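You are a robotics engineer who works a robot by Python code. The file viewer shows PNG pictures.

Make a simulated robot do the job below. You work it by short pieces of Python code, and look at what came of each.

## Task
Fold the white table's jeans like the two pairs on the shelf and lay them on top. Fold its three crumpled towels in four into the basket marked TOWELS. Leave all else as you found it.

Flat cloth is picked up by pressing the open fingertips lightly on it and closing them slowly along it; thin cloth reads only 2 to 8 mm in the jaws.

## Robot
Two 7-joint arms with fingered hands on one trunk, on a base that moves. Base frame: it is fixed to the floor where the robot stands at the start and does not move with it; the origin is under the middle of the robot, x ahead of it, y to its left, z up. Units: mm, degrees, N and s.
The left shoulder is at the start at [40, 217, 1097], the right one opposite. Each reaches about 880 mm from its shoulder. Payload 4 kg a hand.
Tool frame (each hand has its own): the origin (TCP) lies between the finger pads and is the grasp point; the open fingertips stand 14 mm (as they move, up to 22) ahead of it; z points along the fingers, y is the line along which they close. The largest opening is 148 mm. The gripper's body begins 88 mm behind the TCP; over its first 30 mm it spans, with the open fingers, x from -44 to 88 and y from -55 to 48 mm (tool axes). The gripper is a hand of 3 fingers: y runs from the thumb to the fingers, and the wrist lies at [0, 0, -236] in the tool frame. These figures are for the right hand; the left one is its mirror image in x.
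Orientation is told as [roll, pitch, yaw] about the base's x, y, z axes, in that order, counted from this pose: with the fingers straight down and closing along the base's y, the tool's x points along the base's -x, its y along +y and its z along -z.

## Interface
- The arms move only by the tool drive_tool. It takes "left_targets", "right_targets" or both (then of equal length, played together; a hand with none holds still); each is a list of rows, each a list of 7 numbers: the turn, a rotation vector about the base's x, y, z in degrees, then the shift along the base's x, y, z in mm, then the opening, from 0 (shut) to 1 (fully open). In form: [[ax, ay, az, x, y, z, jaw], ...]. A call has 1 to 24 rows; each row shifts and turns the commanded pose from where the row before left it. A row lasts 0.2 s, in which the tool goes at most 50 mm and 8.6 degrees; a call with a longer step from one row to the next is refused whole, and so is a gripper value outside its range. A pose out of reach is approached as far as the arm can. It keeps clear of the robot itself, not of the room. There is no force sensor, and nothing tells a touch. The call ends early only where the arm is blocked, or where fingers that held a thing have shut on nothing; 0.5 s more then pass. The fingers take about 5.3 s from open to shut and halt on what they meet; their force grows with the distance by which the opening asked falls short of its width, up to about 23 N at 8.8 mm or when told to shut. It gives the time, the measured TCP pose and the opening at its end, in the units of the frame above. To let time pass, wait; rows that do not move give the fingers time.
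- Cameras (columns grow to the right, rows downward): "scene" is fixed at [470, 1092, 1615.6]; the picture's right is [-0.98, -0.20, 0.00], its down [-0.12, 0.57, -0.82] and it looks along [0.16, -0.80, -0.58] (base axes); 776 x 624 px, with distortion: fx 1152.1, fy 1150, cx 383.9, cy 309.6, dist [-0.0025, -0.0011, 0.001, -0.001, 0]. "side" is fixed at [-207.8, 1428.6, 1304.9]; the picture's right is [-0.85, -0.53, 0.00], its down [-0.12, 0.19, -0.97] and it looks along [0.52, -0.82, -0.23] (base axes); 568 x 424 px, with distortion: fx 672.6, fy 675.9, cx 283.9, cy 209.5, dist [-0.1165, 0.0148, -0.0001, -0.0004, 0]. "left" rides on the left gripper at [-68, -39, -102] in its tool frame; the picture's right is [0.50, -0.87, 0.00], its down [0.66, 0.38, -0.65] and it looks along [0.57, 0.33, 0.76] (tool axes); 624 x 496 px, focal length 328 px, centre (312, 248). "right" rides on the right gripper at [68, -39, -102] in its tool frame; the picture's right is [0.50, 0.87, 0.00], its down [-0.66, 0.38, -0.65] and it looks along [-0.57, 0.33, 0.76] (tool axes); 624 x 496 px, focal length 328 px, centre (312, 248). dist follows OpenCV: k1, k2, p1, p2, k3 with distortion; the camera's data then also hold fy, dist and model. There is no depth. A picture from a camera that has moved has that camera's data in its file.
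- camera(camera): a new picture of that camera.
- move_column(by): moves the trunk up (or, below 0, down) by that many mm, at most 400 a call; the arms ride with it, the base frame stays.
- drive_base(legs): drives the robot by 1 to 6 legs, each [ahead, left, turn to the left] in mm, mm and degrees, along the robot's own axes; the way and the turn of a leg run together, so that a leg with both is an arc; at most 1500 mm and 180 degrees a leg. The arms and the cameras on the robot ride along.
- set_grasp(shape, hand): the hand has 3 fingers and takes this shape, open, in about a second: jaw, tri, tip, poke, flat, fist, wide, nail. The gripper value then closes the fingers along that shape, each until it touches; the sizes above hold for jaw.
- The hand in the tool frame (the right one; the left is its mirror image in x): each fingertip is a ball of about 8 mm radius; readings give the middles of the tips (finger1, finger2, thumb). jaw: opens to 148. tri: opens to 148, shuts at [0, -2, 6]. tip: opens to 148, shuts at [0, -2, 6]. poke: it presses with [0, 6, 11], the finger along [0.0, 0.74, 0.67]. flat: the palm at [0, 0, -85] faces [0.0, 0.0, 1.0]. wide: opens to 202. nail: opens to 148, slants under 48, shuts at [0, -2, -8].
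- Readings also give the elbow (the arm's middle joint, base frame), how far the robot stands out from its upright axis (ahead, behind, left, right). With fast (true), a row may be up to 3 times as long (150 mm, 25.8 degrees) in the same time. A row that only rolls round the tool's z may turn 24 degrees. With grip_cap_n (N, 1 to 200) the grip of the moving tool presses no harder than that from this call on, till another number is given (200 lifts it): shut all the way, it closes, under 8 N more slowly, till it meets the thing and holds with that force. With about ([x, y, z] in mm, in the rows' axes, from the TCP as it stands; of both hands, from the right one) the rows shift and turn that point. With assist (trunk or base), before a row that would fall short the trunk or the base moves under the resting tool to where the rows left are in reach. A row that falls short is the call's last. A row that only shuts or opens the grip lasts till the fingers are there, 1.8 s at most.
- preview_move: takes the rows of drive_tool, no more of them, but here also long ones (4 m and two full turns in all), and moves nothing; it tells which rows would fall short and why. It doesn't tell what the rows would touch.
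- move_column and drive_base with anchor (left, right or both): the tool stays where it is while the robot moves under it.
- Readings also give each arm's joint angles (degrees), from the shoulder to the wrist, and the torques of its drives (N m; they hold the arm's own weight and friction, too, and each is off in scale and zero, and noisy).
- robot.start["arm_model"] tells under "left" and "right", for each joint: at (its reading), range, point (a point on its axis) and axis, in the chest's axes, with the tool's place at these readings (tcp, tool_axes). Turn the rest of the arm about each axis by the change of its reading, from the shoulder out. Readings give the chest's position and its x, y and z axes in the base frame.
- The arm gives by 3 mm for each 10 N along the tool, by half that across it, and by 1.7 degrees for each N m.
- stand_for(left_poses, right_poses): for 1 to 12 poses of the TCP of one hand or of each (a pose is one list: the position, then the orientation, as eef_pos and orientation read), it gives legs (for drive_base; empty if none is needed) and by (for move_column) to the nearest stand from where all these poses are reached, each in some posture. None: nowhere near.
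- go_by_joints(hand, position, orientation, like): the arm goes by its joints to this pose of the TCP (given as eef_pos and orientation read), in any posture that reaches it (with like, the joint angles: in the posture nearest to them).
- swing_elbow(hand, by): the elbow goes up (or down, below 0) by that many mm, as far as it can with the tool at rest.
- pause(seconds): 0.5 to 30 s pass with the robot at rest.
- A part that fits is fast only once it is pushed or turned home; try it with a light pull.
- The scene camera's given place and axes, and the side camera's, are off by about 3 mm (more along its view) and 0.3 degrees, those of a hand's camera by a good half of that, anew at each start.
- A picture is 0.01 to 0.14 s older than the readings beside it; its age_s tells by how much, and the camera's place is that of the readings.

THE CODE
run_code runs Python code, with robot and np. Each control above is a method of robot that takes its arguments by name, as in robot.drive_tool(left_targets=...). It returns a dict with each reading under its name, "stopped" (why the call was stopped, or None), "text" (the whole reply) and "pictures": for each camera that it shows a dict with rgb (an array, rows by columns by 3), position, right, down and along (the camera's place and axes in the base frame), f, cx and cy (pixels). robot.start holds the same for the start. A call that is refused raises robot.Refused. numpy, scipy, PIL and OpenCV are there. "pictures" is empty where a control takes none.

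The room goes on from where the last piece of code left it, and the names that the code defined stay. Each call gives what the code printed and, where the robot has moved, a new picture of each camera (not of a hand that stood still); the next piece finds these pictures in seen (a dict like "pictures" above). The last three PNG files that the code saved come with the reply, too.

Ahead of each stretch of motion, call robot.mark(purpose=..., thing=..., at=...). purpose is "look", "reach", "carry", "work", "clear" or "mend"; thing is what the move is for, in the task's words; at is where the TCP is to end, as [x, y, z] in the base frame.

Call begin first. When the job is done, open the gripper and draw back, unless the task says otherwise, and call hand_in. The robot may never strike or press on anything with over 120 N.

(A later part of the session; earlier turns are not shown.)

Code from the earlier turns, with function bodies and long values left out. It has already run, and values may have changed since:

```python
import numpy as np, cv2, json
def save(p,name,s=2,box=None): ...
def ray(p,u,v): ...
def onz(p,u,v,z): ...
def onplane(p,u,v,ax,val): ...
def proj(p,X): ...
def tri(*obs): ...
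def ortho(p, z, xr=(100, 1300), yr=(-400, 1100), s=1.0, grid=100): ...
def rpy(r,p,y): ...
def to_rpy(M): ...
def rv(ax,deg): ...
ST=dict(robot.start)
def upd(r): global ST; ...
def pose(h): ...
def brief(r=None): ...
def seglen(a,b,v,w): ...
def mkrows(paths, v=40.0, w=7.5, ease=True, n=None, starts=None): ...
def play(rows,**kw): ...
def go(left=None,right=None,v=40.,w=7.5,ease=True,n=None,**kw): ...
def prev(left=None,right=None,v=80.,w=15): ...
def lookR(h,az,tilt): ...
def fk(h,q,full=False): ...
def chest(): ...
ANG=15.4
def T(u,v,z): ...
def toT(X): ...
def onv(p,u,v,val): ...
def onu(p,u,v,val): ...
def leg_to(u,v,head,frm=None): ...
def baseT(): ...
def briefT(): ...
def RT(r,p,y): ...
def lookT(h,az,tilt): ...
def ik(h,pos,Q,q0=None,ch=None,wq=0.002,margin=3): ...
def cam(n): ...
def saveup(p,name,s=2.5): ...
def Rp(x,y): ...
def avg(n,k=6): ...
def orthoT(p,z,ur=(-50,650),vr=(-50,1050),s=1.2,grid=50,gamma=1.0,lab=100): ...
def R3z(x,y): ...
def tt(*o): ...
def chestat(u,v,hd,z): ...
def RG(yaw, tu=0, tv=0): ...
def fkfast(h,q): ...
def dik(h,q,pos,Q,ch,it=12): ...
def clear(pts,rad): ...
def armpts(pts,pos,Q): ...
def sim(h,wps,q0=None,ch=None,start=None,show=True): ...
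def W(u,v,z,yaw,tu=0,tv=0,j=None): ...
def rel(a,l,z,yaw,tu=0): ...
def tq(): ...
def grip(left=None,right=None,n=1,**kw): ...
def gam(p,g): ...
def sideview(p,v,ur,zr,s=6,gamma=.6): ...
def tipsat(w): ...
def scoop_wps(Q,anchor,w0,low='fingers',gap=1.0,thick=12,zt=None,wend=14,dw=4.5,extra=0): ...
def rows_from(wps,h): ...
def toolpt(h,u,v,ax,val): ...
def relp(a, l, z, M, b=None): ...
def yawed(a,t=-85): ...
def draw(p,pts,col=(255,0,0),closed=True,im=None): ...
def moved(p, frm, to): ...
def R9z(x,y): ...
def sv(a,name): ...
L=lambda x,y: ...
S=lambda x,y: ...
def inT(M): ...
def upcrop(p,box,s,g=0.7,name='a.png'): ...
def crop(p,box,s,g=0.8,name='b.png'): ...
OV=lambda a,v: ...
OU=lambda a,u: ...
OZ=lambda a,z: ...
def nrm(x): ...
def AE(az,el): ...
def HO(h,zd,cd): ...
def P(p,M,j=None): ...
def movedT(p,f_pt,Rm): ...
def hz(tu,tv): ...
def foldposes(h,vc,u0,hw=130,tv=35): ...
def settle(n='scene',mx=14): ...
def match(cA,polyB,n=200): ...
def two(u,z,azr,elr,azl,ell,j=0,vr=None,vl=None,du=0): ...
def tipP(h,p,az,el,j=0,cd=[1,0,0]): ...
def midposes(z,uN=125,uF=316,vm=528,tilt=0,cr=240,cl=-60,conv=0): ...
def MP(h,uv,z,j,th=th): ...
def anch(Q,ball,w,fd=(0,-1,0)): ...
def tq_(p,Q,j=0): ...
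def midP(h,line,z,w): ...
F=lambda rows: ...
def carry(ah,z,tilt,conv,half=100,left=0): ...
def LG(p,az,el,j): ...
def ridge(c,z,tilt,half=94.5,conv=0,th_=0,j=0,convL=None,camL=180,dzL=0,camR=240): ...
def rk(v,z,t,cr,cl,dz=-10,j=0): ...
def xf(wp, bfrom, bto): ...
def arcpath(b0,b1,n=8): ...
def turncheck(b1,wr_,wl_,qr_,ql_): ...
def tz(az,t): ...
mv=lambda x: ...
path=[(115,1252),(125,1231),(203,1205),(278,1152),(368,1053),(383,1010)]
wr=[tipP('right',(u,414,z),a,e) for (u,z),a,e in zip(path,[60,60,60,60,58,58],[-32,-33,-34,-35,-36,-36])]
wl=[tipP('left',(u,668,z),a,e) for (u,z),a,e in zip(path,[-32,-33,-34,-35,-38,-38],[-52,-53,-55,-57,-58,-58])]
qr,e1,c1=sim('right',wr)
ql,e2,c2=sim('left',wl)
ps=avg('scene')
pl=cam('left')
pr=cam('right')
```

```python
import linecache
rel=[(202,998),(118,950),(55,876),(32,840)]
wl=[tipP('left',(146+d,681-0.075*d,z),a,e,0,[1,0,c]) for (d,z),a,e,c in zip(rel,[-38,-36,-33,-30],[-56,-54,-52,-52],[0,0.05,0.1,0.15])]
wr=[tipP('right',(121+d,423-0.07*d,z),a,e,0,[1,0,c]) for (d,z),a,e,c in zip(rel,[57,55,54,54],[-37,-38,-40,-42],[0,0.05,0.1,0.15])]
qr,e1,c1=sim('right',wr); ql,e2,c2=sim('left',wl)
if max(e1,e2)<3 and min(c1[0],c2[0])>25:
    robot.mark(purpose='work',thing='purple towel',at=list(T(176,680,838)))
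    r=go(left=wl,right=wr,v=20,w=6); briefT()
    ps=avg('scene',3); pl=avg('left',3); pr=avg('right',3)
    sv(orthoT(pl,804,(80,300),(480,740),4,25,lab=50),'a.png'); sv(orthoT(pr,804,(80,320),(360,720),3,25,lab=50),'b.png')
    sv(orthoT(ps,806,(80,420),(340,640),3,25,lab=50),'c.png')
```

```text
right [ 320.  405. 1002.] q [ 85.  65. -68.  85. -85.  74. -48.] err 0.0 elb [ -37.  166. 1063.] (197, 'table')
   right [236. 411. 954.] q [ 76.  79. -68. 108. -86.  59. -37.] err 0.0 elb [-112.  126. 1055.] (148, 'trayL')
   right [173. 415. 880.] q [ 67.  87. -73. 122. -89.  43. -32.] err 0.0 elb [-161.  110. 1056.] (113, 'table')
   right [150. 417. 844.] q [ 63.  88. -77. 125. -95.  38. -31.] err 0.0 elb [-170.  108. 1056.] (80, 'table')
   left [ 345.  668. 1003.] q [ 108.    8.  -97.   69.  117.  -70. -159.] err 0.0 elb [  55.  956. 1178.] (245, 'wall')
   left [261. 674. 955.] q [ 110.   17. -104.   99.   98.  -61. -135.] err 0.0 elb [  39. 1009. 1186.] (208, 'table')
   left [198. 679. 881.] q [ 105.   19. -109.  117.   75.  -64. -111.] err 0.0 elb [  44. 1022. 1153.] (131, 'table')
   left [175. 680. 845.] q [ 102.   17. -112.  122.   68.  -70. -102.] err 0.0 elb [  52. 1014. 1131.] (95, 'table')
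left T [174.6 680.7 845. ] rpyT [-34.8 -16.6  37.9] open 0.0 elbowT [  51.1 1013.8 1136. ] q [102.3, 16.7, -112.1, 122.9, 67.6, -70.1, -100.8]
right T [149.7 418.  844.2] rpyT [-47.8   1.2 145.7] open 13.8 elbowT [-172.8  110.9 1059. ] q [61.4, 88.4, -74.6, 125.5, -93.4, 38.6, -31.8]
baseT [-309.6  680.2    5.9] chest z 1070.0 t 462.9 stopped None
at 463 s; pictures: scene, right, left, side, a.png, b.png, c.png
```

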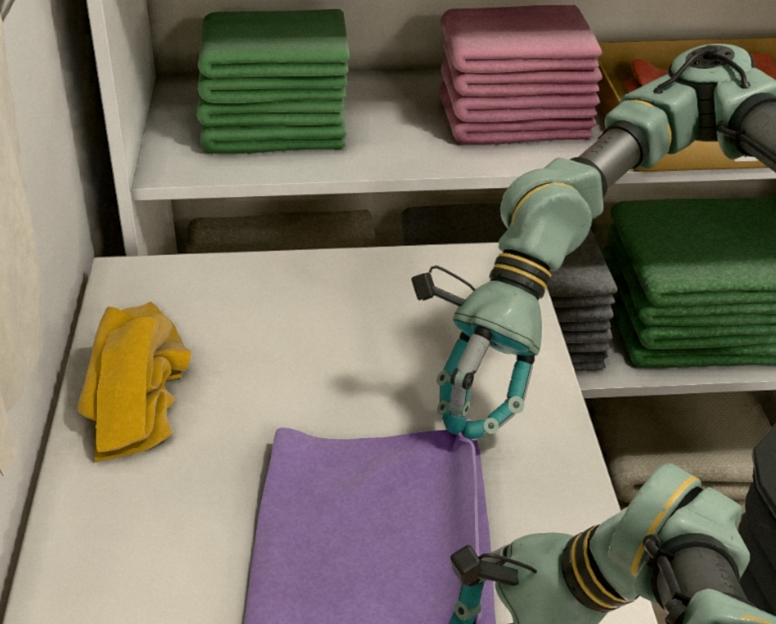

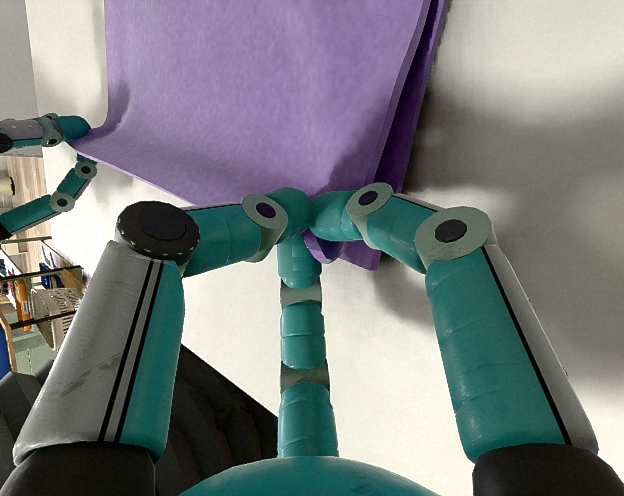

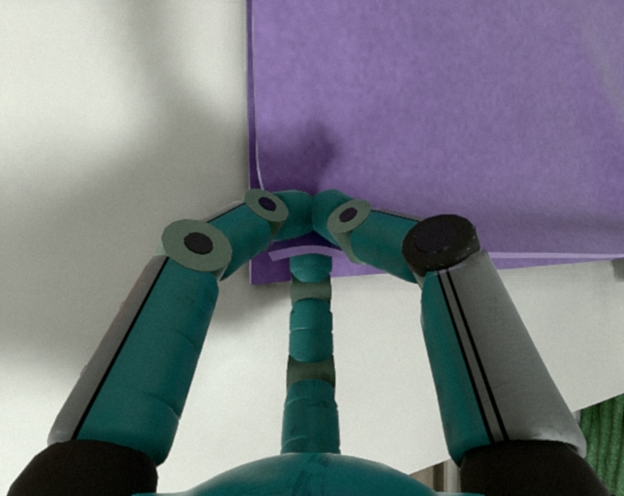

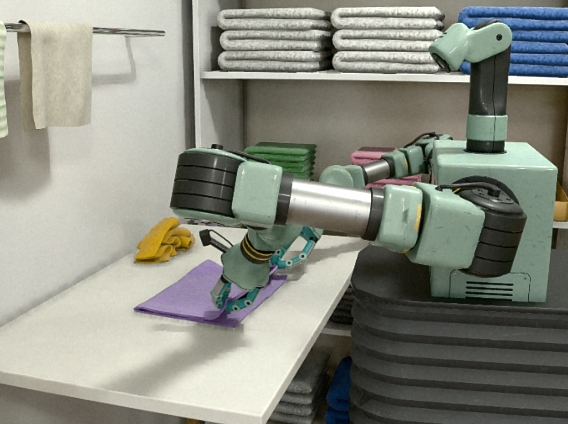

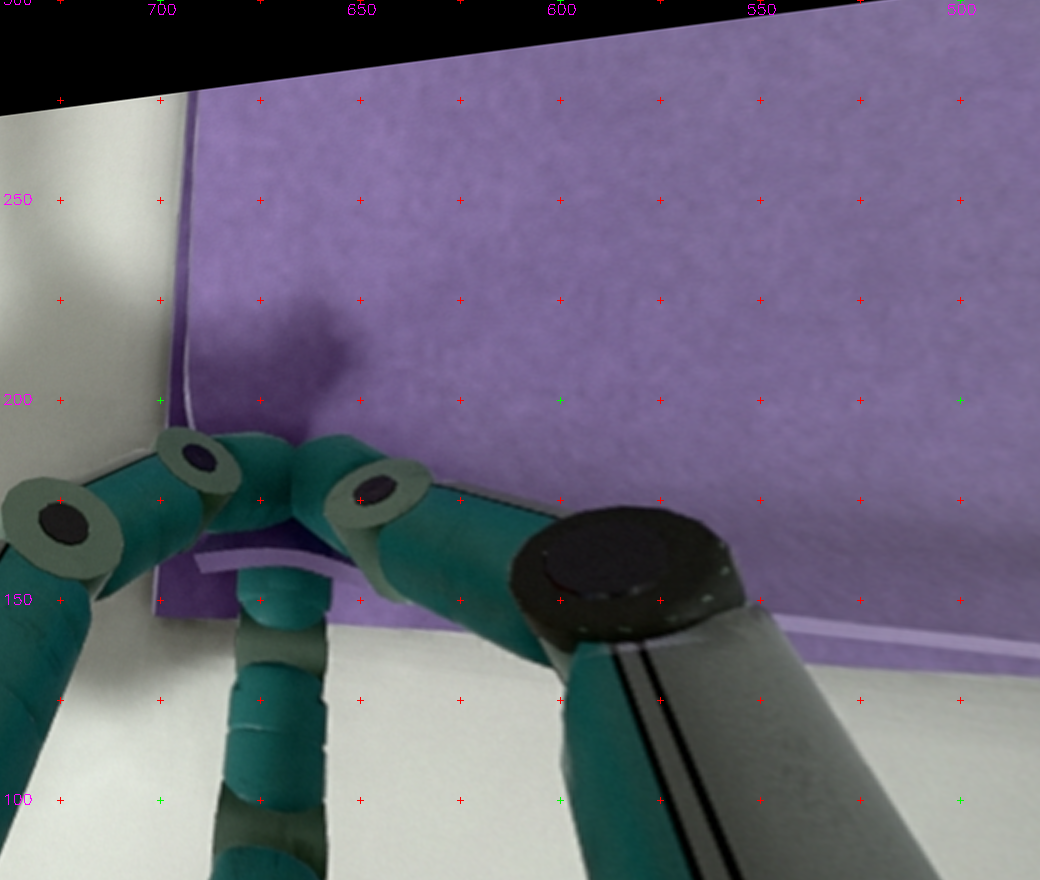

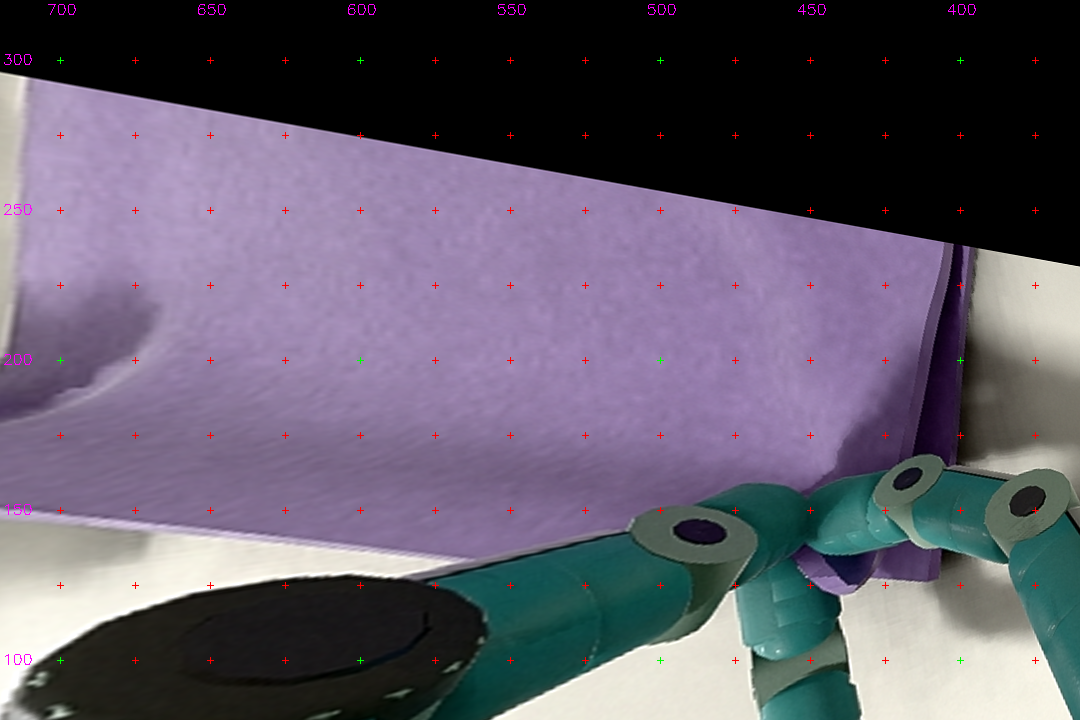

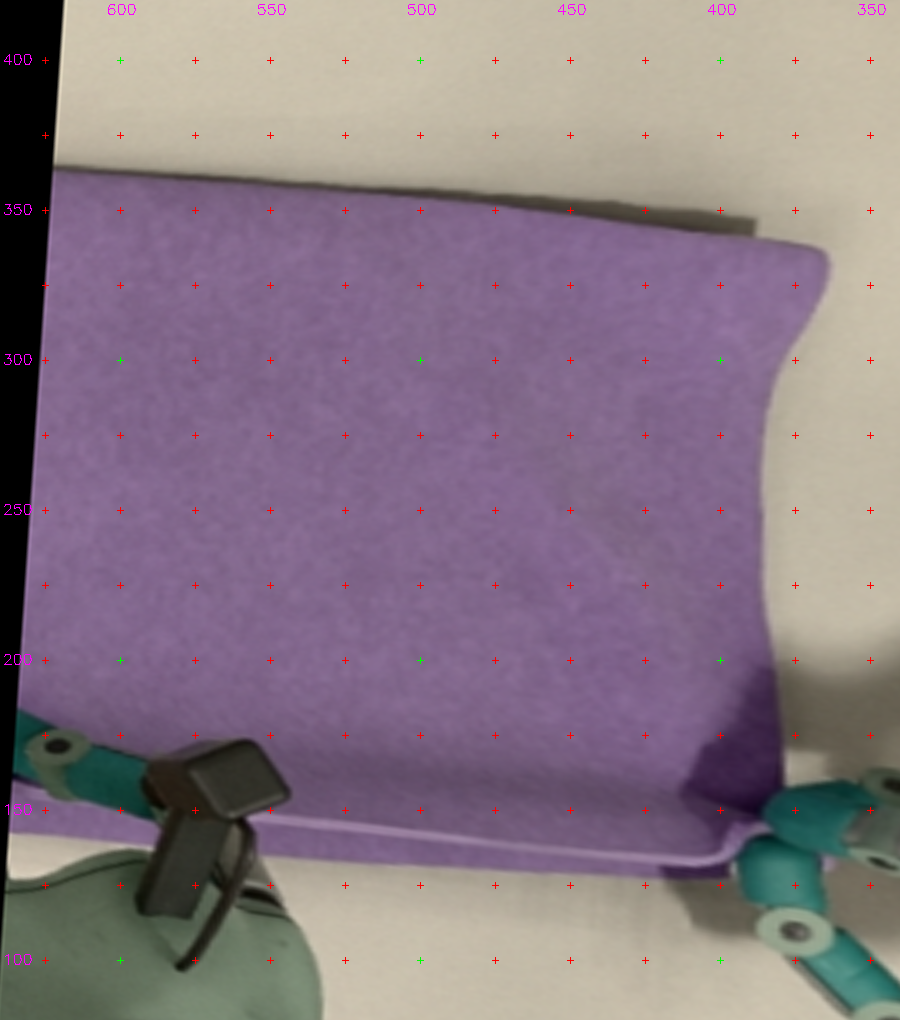

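```python
cdl=[1,0,0.25]; cdr=[1,0,0.25]
wl=[tipP('left',(169,681,827),-30,-52,0,cdl)]; wr=[tipP('right',(141,420,827),54,-42,0,cdr)]
qr,e1,c1=sim('right',wr); ql,e2,c2=sim('left',wl)
r=go(left=wl,right=wr,v=6,w=3); briefT()
pl=avg('left',3); pr=avg('right',3); ps=avg('scene',3)
sv(orthoT(pl,806,(80,300),(480,740),4,25,lab=50),'a.png'); 
sv(orthoT(ps,806,(80,420),(340,640),3,25,lab=50),'c.png')
```

```text
right [138. 416. 831.] q [ 59.  89. -76. 126. -95.  35. -33.] err 0.0 elb [-177.  107. 1057.] (67, 'table')
   left [166. 683. 832.] q [ 100.   17. -113.  124.   65.  -70. -101.] err 0.0 elb [  52. 1013. 1125.] (82, 'table')
left T [166.  682.7 831.5] rpyT [-34.5 -17.3  36.2] open 0.0 elbowT [  51.6 1015.8 1125. ] q [100.6, 17.0, -113.1, 124.4, 64.8, -71.0, -100.3]
right T [138.4 415.7 831.3] rpyT [-47.9   4.1 147.4] open 13.8 elbowT [-181.5  109.1 1062. ] q [59.2, 89.9, -76.3, 127.2, -95.2, 34.2, -33.0]
baseT [-309.6  680.2    5.9] chest z 1070.0 t 464.2 stopped None
at 464 s; pictures: scene, right, left, side, a.png, c.png
```

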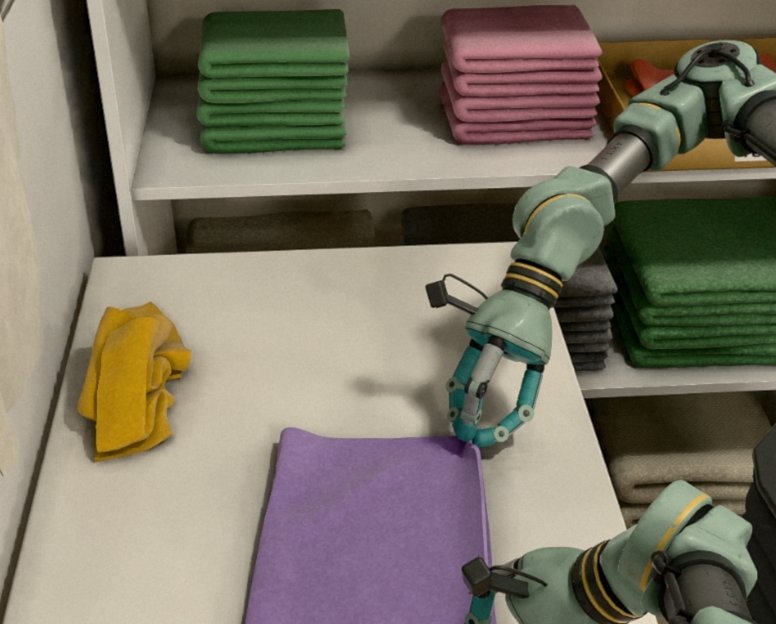

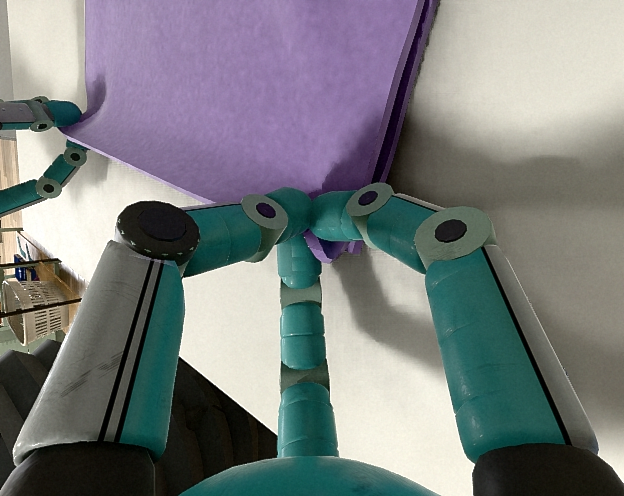

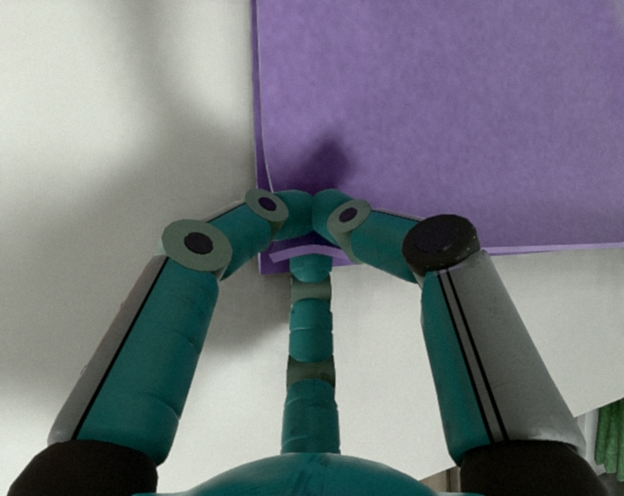

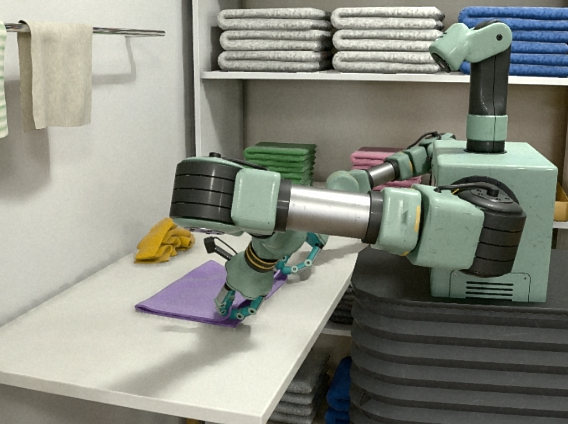

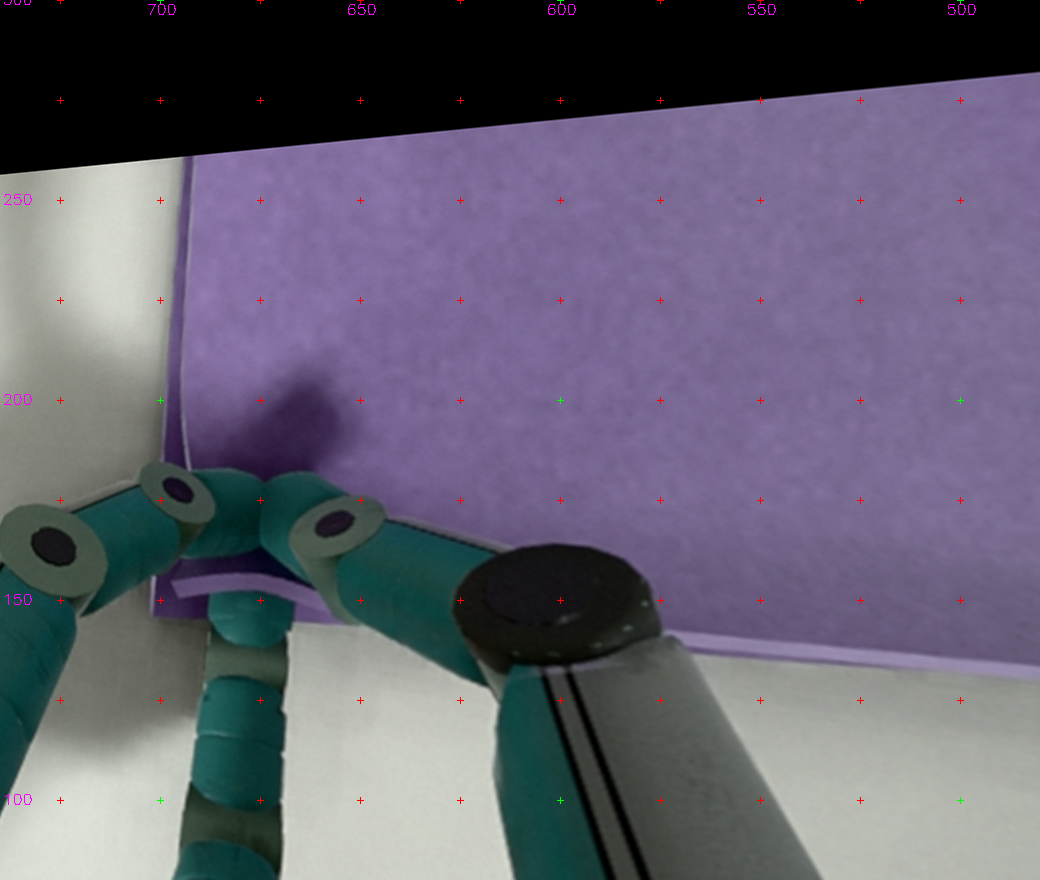

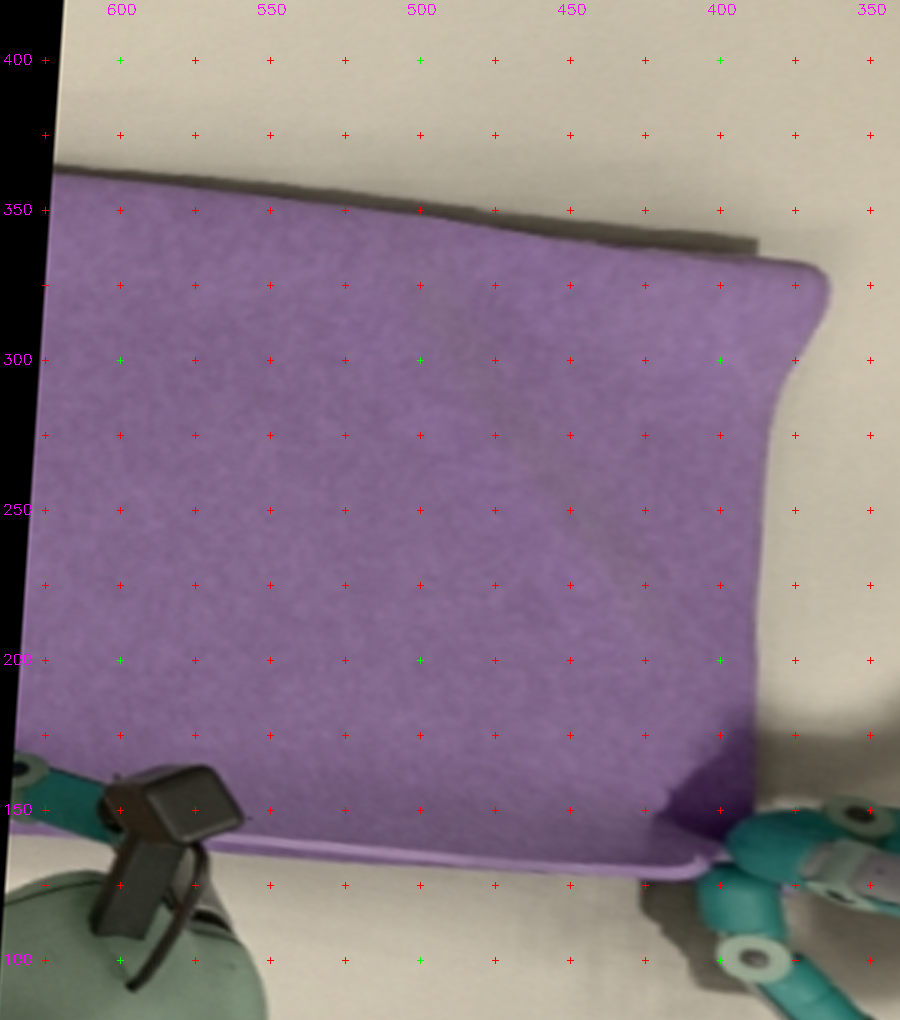

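```python
robot.mark(purpose='clear',thing='purple towel',at=list(T(135,690,870)))
r=go(left=[tipP('left',(167,682,829),-30,-52,0.22,cdl)],right=[tipP('right',(141,418,830),54,-42,0.24,cdr)],v=2,n=5)
briefT()
wl=[tipP('left',(146,690,833),-30,-53,0.27,cdl),tipP('left',(130,698,865),-28,-57,0.33,cdl)]
wr=[tipP('right',(122,402,835),54,-43,0.28,cdr),tipP('right',(108,392,867),54,-48,0.33,cdr)]
qr,e1,c1=sim('right',wr); ql,e2,c2=sim('left',wl)
if max(e1,e2)<3 and min(ST['left_opening'],ST['right_opening'])>25:
    r=go(left=wl,right=wr,v=14,w=5); briefT()
    pr=avg('right',3); pl=avg('left',3); ps=avg('scene',3)
    sv(orthoT(ps,806,(80,420),(340,640),3,25,lab=50),'c.png'); sv(orthoT(pl,807,(80,400),(400,740),3,25,lab=50),'a.png')
```

```text
left T [164.4 684.1 833.8] rpyT [-34.  -17.6  36.1] open 32.6 elbowT [  51.3 1014.8 1129. ] q [101.3, 16.8, -113.3, 124.7, 65.7, -71.3, -100.3]
right T [138.7 414.8 833.7] rpyT [-48.1   4.4 147.9] open 35.5 elbowT [-182.8  108.4 1063. ] q [59.3, 90.1, -76.0, 127.0, -94.0, 34.3, -34.7]
baseT [-309.6  680.2    5.9] chest z 1070.0 t 466.4 stopped None
   right [119. 398. 839.] q [ 59.  94. -76. 128. -90.  36. -39.] err 0.0 elb [-202.  103. 1072.] (77, 'table')
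   right [106. 389. 871.] q [ 63.  96. -70. 131. -93.  49. -39.] err 0.0 elb [-214.  102. 1082.] (97, 'table')
   left [143. 692. 838.] q [ 102.   18. -114.  128.   66.  -73.  -98.] err 0.0 elb [  48. 1019. 1135.] (90, 'table')
   left [127. 700. 870.] q [ 110.   17. -113.  130.   78.  -72. -101.] err 0.0 elb [  38. 1014. 1181.] (108, 'table')
left T [126.3 699.5 870.4] rpyT [-28.7 -16.5  34.5] open 47.4 elbowT [  37.7 1014.4 1185. ] q [110.5, 17.0, -112.7, 130.7, 78.2, -72.1, -99.7]
right T [105.  388.5 871.5] rpyT [-41.5   4.4 148.8] open 48.3 elbowT [-218.   104.7 1087. ] q [62.1, 96.5, -69.3, 131.2, -93.0, 49.2, -38.4]
baseT [-309.6  680.2    5.9] chest z 1070.0 t 468.1 stopped None
at 468 s; pictures: scene, right, left, side, c.png, a.png
```

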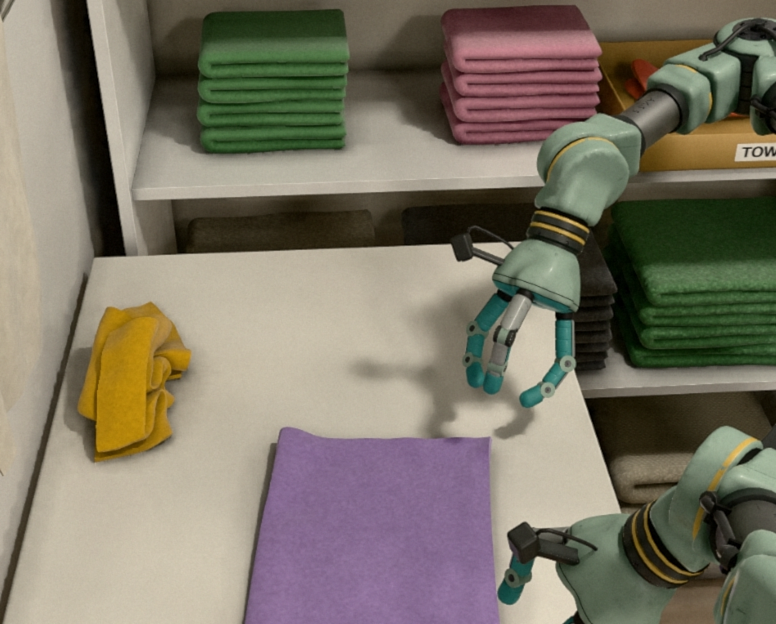

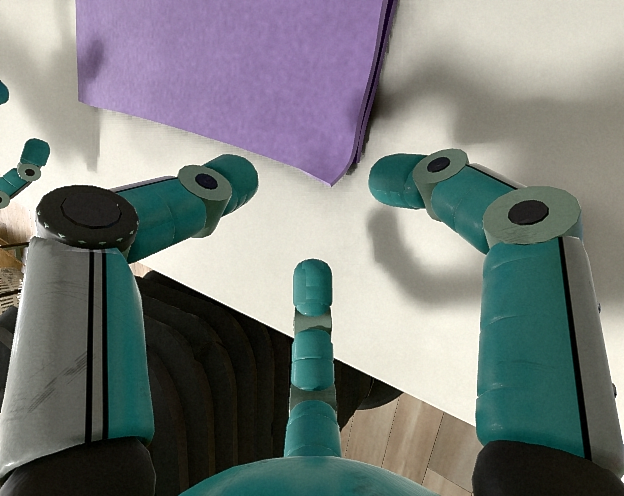

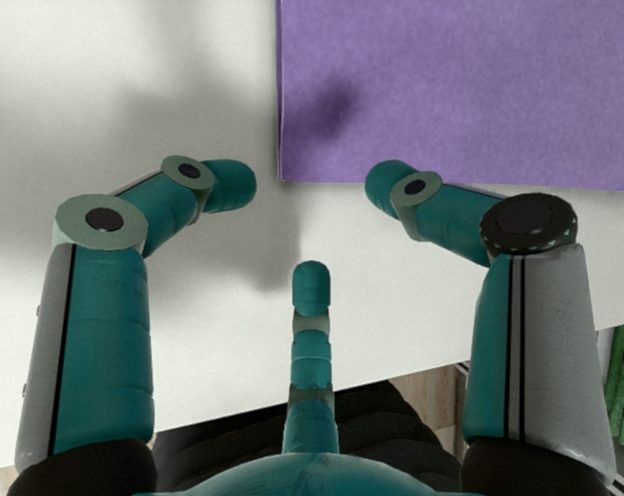

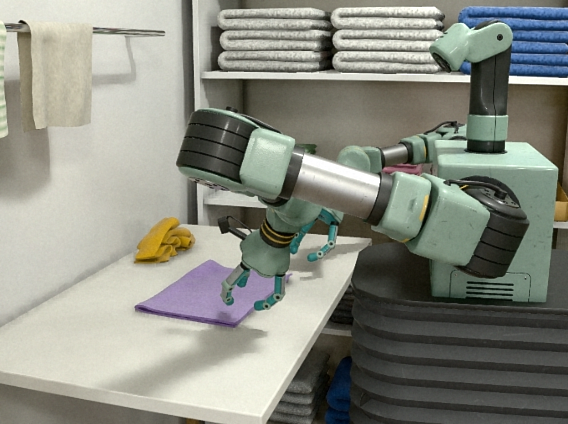

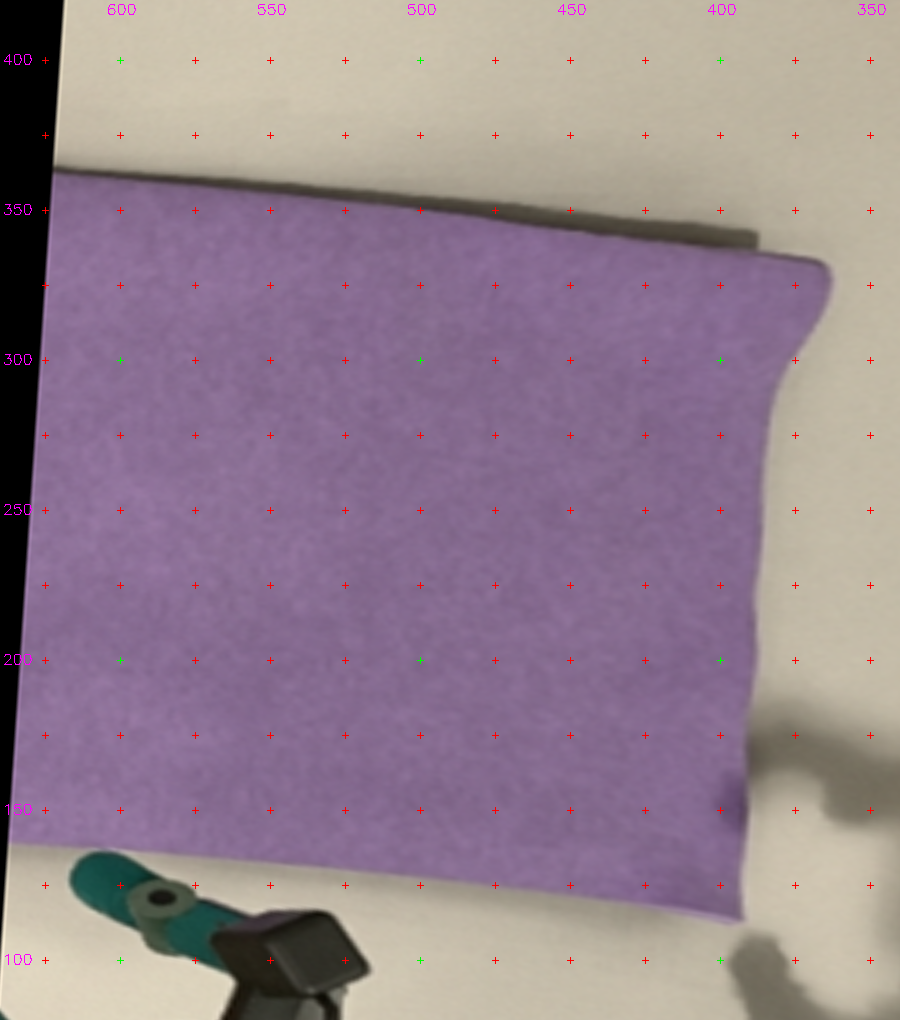

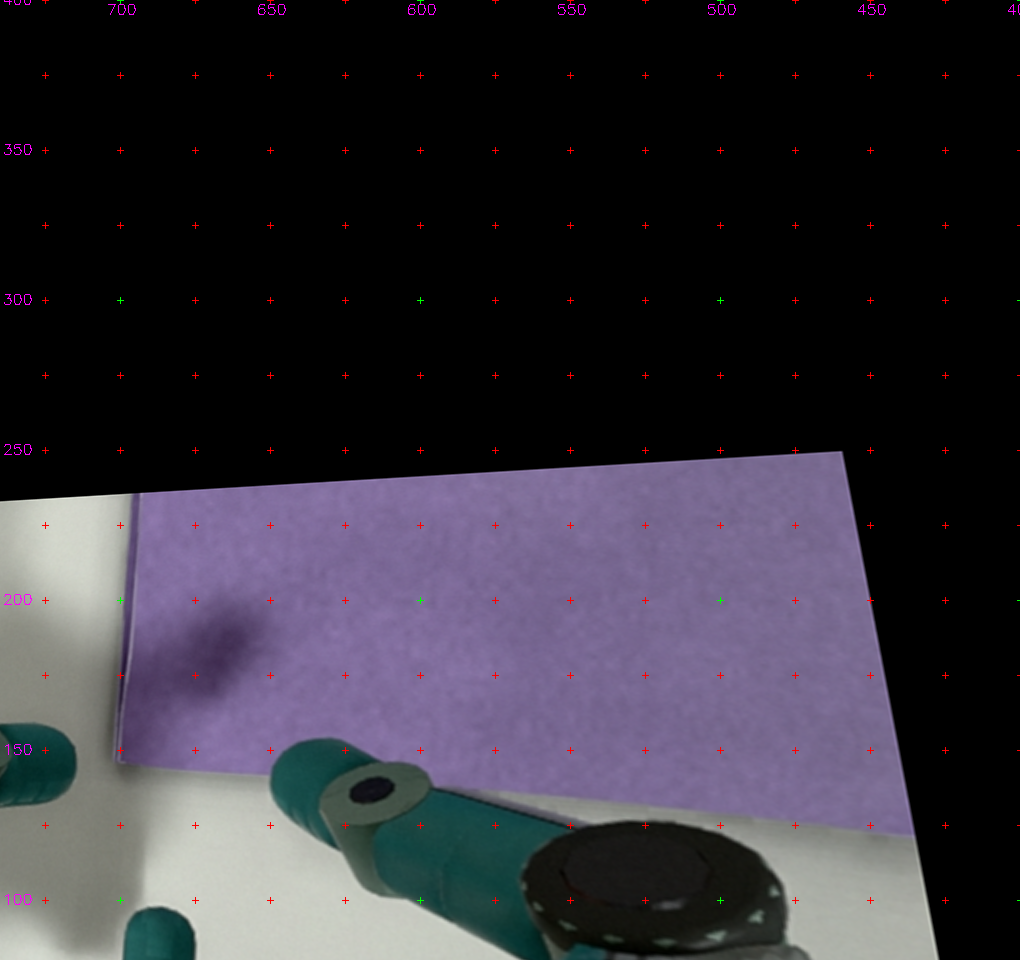

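```python
th=-4.1; eu=AE(th,0); j0=66/148
NL=(150.5,551.8); FL=(322,539.4)
cmid=(np.array(NL)+np.array(FL))/2; hf=np.linalg.norm(np.array(FL)-np.array(NL))/2+6; print(cmid,hf)
wl=[P((230,640,905),HO('left',hz(12,-10),AE(75,0)),j0),P((320,565,880),HO('left',hz(3,0),AE(150,0)),j0),midP('left',FL,850,66),midP('left',FL,817.5,66)]
wr=[P((108,450,885),HO('right',hz(12,20),AE(305,0)),j0),P((122,530,870),HO('right',hz(3,3),AE(252,0)),j0),midP('right',NL,848,66),midP('right',NL,817.5,66)]
b=[float(x) for x in baseT()]; hd=b[2]
pts=[ridge(cmid,850,0,half=hf,th_=th),ridge(cmid+[-6,0],930,5,half=hf-1,th_=th,conv=4),ridge(cmid+[-20,10],1000,15,half=hf-2,th_=th+10,conv=8),ridge((190,610),1050,25,half=hf-2,conv=10,th_=50),carry(480,1100,45,12,half=hf-2)]
qr,e1,c1=sim('right',wr+[p[0] for p in pts]); ql,e2,c2=sim('left',wl+[p[1] for p in pts])
```

```text
[236.2 545.6] 91.97384776779506
   right [108. 450. 885.] q [  72.   73.  -62.  132. -117.   95.   29.] err 0.1 elb [ -84.  140. 1042.] (123, 'table')
   right [122. 530. 870.] q [  80.   45.  -70.  124. -136.  127.   85.] err 0.0 elb [  48.  255. 1033.] (146, 'table')
   right [130. 553. 848.] q [  78.   39.  -71.  118. -141.  131.   99.] err 0.0 elb [  68.  289. 1017.] (124, 'table')
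   right [130. 553. 818.] q [  74.   39.  -72.  118. -143.  128.  100.] err 0.0 elb [ 63. 288. 997.] (94, 'table')
   right [145. 552. 850.] q [  79.   39.  -72.  115. -141.  131.   97.] err 0.0 elb [  69.  291. 1021.] (110, 'table')
   right [140. 552. 930.] q [  93.   36.  -75.  116. -139.  140.   95.] err 0.0 elb [  81.  307. 1092.] (153, 'table')
   right [ 127.  546. 1000.] q [ 109.   32.  -83.  117. -137.  147.   84.] err 0.0 elb [  74.  328. 1177.] (228, 'table')
   right [ 132.  541. 1050.] q [ 118.   37.  -84.  126. -132.  134.   51.] err 0.0 elb [  40.  296. 1219.] (272, 'up1')
   right [ 177.  640. 1100.] q [ 115.   36.  -78.  127. -136.  106.   24.] err 0.0 elb [  50.  302. 1206.] (275, 'up1')
   left [230. 640. 905.] q [ 111.    2. -111.   83.  126.  -72.  -76.] err 0.0 elb [  52.  919. 1195.] (135, 'table')
   left [320. 565. 880.] q [  93.  -22.  -85.   27.  119. -106.  -12.] err 53.6 elb [  49.  766. 1093.] (156, 'table')
   left [342. 538. 850.] q [  90.  -22.  -85.   27.  116. -101.   11.] err 100.6 elb [  50.  767. 1074.] (126, 'table')
   left [342. 538. 818.] q [ 87. -22. -85.  27. 112. -98.  10.] err 100.8 elb [  50.  767. 1056.] (94, 'table')
   left [328. 539. 850.] q [  90.  -22.  -85.   28.  117. -102.   13.] err 94.2 elb [  50.  767. 1074.] (110, 'table')
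   left [321. 539. 930.] q [  98.  -22.  -83.   24.  131. -110.   14.] err 89.3 elb [  47.  766. 1119.] (153, 'table')
   left [ 306.  565. 1000.] q [ 105.  -22.  -90.   14.  154. -115.   17.] err 77.0 elb [  39.  765. 1155.] (228, 'table')
   left [ 248.  679. 1050.] q [  89.    6.  -48.   78.  126. -130.   97.] err 30.3 elb [  70.  949. 1085.] (215, 'table')
   left [ 159.  819. 1100.] q [ 102.   34.  -61.  128.  119. -126.  159.] err 0.0 elb [  -4. 1108. 1153.] (214, 'table')
at 468 s; pictures: none, as the robot has not moved
```

```python
b0=[float(x) for x in baseT()]; b1=(-294,735,-30)
lg,path=arcpath(b0,b1); cz=ST['chest position'][2]; print(lg)
qr=np.array(ST['right_joint angles']); ql=np.array(ST['left_joint angles'])
pR=pose('right'); pL=pose('left')
for b_ in path:
    ch=chestat(*b_,cz)
    qr,e1,c1=sim('right',[(pR[0],pR[1],0)],q0=qr,ch=ch,start=pR,show=False); ql,e2,c2=sim('left',[(pL[0],pL[1],0)],q0=ql,ch=ch,start=pL,show=False)
    print(np.round(b_),qr.round(0),round(e1,1),c1,ql.round(0),round(e2,1),c2)
hd=-30; b=list(b1)
pts=[ridge(cmid,850,0,half=hf,th_=th),ridge(cmid+[-6,0],930,5,half=hf-1,th_=th,conv=4),ridge(cmid+[-20,0],1000,15,half=hf-2,th_=th,conv=8),ridge((170,520),1050,25,half=hf-2,conv=10,th_=30),carry(480,1100,45,12,half=hf-2)]
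qr,e1,c1=sim('right',wr+[p[0] for p in pts],q0=qr,ch=ch,start=pR); ql,e2,c2=sim('left',wl+[p[1] for p in pts],q0=ql,ch=ch,start=pL)
```

```text
[3.8613573176243667, 57.75182078384734, -35.900000000000006]
[-310.  680.    6.] [ 62.  95. -69. 130. -93.  50. -38.] 0.1 (117, 'table') [ 110.   17. -113.  129.   78.  -71. -102.] 0.0 (127, 'table')
[-310.  687.    1.] [ 63.  88. -67. 127. -95.  55. -41.] 0.0 (117, 'table') [ 111.   20. -114.  132.   78.  -73.  -97.] 0.0 (127, 'table')
[-309.  695.   -3.] [ 64.  81. -66. 123. -96.  60. -43.] 0.0 (117, 'table') [ 112.   23. -116.  135.   78.  -76.  -92.] 0.0 (127, 'table')
[-308.  702.   -8.] [ 66.  75. -66. 119. -98.  64. -46.] 0.0 (117, 'table') [ 113.   25. -117.  138.   78.  -78.  -87.] 0.0 (127, 'table')
[-306.  709.  -12.] [ 68.  68. -67. 116. -98.  67. -49.] 0.0 (117, 'table') [ 114.   28. -119.  141.   78.  -81.  -82.] 0.0 (127, 'table')
[-304.  716.  -17.] [ 70.  62. -68. 112. -99.  70. -53.] 0.0 (117, 'table') [ 115.   30. -121.  143.   79.  -83.  -78.] 4.6 (127, 'table')
[-301.  722.  -21.] [ 71.  56. -69. 107. -99.  72. -56.] 0.0 (117, 'table') [ 117.   32. -123.  143.   81.  -82.  -76.] 21.9 (127, 'table')
[-298.  729.  -26.] [ 73.  50. -70. 103. -98.  74. -60.] 0.0 (117, 'table') [ 120.   33. -126.  143.   83.  -81.  -75.] 39.7 (127, 'table')
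[-294.  735.  -30.] [ 75.  45. -71.  99. -98.  76. -64.] 0.0 (117, 'table') [ 123.   34. -130.  143.   85.  -79.  -74.] 57.7 (127, 'table')
   right [108. 450. 885.] q [  86.   31.  -78.  100. -112.   95.    3.] err 0.0 elb [-170.  223. 1053.] (121, 'table')
   right [122. 530. 870.] q [  90.   11.  -83.   95. -127.  113.   65.] err 0.0 elb [ -77.  312. 1073.] (146, 'table')
   right [130. 553. 848.] q [  88.    5.  -85.   89. -131.  117.   80.] err 0.0 elb [ -55.  345. 1061.] (124, 'table')
   right [130. 553. 818.] q [  85.    5.  -86.   89. -133.  114.   81.] err 0.0 elb [ -56.  346. 1039.] (94, 'table')
   right [145. 552. 850.] q [  88.    3.  -85.   85. -131.  116.   77.] err 0.0 elb [ -51.  353. 1064.] (110, 'table')
   right [140. 552. 930.] q [  99.    2.  -84.   88. -130.  122.   77.] err 0.0 elb [ -52.  360. 1129.] (153, 'table')
   right [ 127.  552. 1000.] q [ 110.   -0.  -87.   90. -129.  129.   76.] err 0.0 elb [ -61.  386. 1201.] (228, 'table')
   right [  92.  475. 1050.] q [ 117.   17.  -87.  110. -128.  119.   49.] err 0.0 elb [-138.  302. 1238.] (277, 'up1')
   right [  77.  417. 1100.] q [ 118.   37.  -83.  127. -133.  101.   27.] err 0.0 elb [-238.  223. 1222.] (198, 'up1')
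   left [230. 640. 905.] q [ 126.   35. -130.  113.  115.  -66.  -47.] err 38.6 elb [ 167.  937. 1241.] (132, 'table')
   left [320. 565. 880.] q [ 115.   12. -140.   65.  154.  -77.   -6.] err 0.0 elb [ 164.  787. 1207.] (156, 'table')
   left [342. 538. 850.] q [ 106.    6. -141.   45.  163.  -85.   14.] err 0.0 elb [ 163.  742. 1151.] (126, 'table')
   left [342. 538. 818.] q [ 103.    6. -141.   45.  161.  -82.   12.] err 0.0 elb [ 166.  740. 1133.] (94, 'table')
   left [328. 539. 850.] q [ 108.    7. -141.   52.  161.  -81.   15.] err 0.0 elb [ 163.  750. 1166.] (110, 'table')
   left [321. 539. 930.] q [ 111.   12. -128.   49.  163.  -96.   21.] err 0.1 elb [ 168.  778. 1188.] (153, 'table')
   left [ 306.  539. 1000.] q [ 113.   19. -112.   52.  163. -103.   26.] err 0.0 elb [ 177.  821. 1200.] (197, 'wall')
   left [ 248.  565. 1050.] q [ 131.   34. -121.   92.  145.  -68.   63.] err 0.0 elb [ 150.  937. 1271.] (216, 'wall')
   left [ 167.  573. 1100.] q [ 160.   23. -138.  127.   97.  -40.  136.] err 0.1 elb [  25.  946. 1388.] (249, 'table')
at 468 s; pictures: none, as the robot has not moved
```

```python
qr=np.array(ST['right_joint angles']); ql=np.array(ST['left_joint angles'])
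lg=turncheck(b1,(pR[0],pR[1],0),(pL[0],pL[1],0),qr,ql)
sR=xf((pR[0],pR[1],0),b0,b1); sL=xf((pL[0],pL[1],0),b0,b1); print(toT(sR[0]),toT(sL[0]))
wl=[P((230,530,900),HO('left',hz(10,-8),AE(80,0)),j0),P((320,538,875),HO('left',hz(3,0),AE(155,0)),j0),midP('left',FL,850,66),midP('left',FL,817.5,66)]
wr=[P((20,420,900),HO('right',hz(15,15),AE(280,0)),j0),P((110,535,875),HO('right',hz(3,3),AE(248,0)),j0),midP('right',NL,848,66),midP('right',NL,817.5,66)]
qr,e1,c1=sim('right',wr+[p[0] for p in pts],q0=qr,ch=ch,start=sR[:2]); ql,e2,c2=sim('left',wl+[p[1] for p in pts],q0=ql,ch=ch,start=sL[:2])
```

```text
[-310.  680.    6.] [(117, 'table'), (127, 'table')]
[-310.  687.    1.] [(117, 'table'), (127, 'table')]
[-309.  695.   -3.] [(117, 'table'), (127, 'table')]
[-308.  702.   -8.] [(120, 'table'), (127, 'table')]
[-306.  709.  -12.] [(130, 'table'), (127, 'table')]
[-304.  716.  -17.] [(139, 'panel'), (127, 'table')]
[-301.  722.  -21.] [(141, 'panel'), (127, 'table')]
[-298.  729.  -26.] [(155, 'panel'), (127, 'table')]
[-294.  735.  -30.] [(180, 'panel'), (127, 'table')]
[-129.2  255.5  871.5] [ 70.4 495.  870.4]
   right [ 20. 420. 900.] q [  80.   43.  -67.  121. -122.  105.   32.] err 0.0 elb [-241.  188. 1034.] (155, 'panel')
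   right [110. 535. 875.] q [  86.   11.  -78.   98. -134.  121.   67.] err 0.0 elb [ -77.  312. 1053.] (151, 'table')
   right [130. 553. 848.] q [  84.    4.  -80.   89. -138.  123.   76.] err 0.0 elb [ -55.  348. 1042.] (124, 'table')
   right [130. 553. 818.] q [  81.    4.  -82.   89. -140.  121.   76.] err 0.0 elb [ -57.  348. 1021.] (94, 'table')
   right [145. 552. 850.] q [  85.    3.  -81.   85. -138.  122.   73.] err 0.0 elb [ -50.  356. 1046.] (110, 'table')
   right [140. 552. 930.] q [  95.    2.  -80.   88. -137.  129.   74.] err 0.0 elb [ -49.  361. 1112.] (153, 'table')
   right [ 127.  552. 1000.] q [ 108.   -1.  -84.   90. -136.  135.   72.] err 0.0 elb [ -56.  385. 1186.] (228, 'table')
   right [  92.  475. 1050.] q [ 114.   17.  -83.  110. -133.  125.   46.] err 0.0 elb [-130.  299. 1222.] (274, 'up1')
   right [  77.  417. 1100.] q [ 114.   37.  -78.  127. -136.  106.   23.] err 0.0 elb [-227.  220. 1206.] (196, 'up1')
   left [230. 530. 900.] q [ 116.   20. -120.   93.  124.  -74.  -43.] err 0.0 elb [ 173.  828. 1214.] (130, 'table')
   left [320. 538. 875.] q [ 111.   10. -135.   59.  152.  -82.    2.] err 0.0 elb [ 164.  766. 1185.] (151, 'table')
   left [342. 538. 850.] q [ 105.    7. -138.   45.  161.  -86.   15.] err 0.0 elb [ 165.  745. 1149.] (126, 'table')
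   left [342. 538. 818.] q [ 103.    7. -139.   45.  159.  -83.   14.] err 0.0 elb [ 168.  742. 1130.] (94, 'table')
   left [328. 539. 850.] q [ 108.    8. -139.   52.  159.  -82.   17.] err 0.0 elb [ 165.  753. 1163.] (110, 'table')
   left [321. 539. 930.] q [ 111.   12. -128.   49.  163.  -96.   21.] err 0.0 elb [ 168.  778. 1188.] (153, 'table')
   left [ 306.  539. 1000.] q [ 113.   19. -112.   52.  163. -103.   26.] err 0.0 elb [ 177.  821. 1200.] (197, 'wall')
   left [ 248.  565. 1050.] q [ 131.   34. -121.   92.  145.  -68.   63.] err 0.0 elb [ 150.  937. 1271.] (216, 'wall')
   left [ 167.  573. 1100.] q [ 160.   23. -138.  127.   97.  -40.  136.] err 0.1 elb [  25.  946. 1388.] (249, 'table')
at 468 s; pictures: none, as the robot has not moved
```

```python
print([ (j['range']) for j in robot.start['arm_model']['left']['joints']] if 'joints' in robot.start['arm_model']['left'] else list(robot.start['arm_model']['left'].keys()))
robot.mark(purpose='reach',thing='middle of the purple towel',at=list(T(342,538,817.5)))
lg=leg_to(-292,724,ANG-30); print(lg)
upd(robot.drive_base(legs=[lg])); briefT()
qr,e1,c1=sim('right',wr,show=False); ql,e2,c2=sim('left',wl,show=False); print(e1,e2,c1,c2)
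if max(e1,e2)<3 and min(c1[0],c2[0])>25:
    r=go(left=wl[:3],right=wr[:3],v=35,w=7.5); briefT()
    pr=avg('right',3); pl=avg('left',3); ps=avg('scene',3)
    sv(orthoT(pr,807,(60,300),(400,720),3,25,lab=50),'b.png'); sv(orthoT(pl,810,(200,420),(380,720),3,25,lab=50),'a.png')
```

```text
['at', 'range', 'point', 'axis', 'slides', 'tcp', 'tool_axes']
[8.18407128018441, 47.24062633771844, -35.900000000000006]
left T [ 70.6 481.6 870.3] rpyT [-28.7 -16.5  -1.8] open 47.4 elbowT [ 185.9  787.9 1185. ] q [110.4, 17.0, -112.7, 130.7, 78.1, -72.1, -99.7]
right T [-131.1  243.8  871.4] rpyT [-41.5   4.4 112.4] open 48.3 elbowT [-560.1  207.2 1087. ] q [62.1, 96.5, -69.4, 131.2, -92.9, 49.1, -38.4]
baseT [-289.1  725.   -30.7] chest z 1070.0 t 470.3 stopped None
0.0821460641499919 0.007130034597933306 (94, 'table') (94, 'table')
left T [341.7 538.  849.9] rpyT [  -0.3   -0.2 -154.3] open 65.3 elbowT [ 194.8  775.1 1135. ] q [102.6, 15.9, -117.4, 55.3, 141.8, -93.4, 28.2]
right T [130.9 553.1 848. ] rpyT [-0.1  0.  26. ] open 65.6 elbowT [ -48.2  341.  1046. ] q [85.4, 3.2, -81.0, 91.9, -137.2, 122.7, 78.9]
baseT [-289.   725.   -30.7] chest z 1070.1 t 478.7 stopped None
at 479 s; pictures: scene, right, left, side, b.png, a.png
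```

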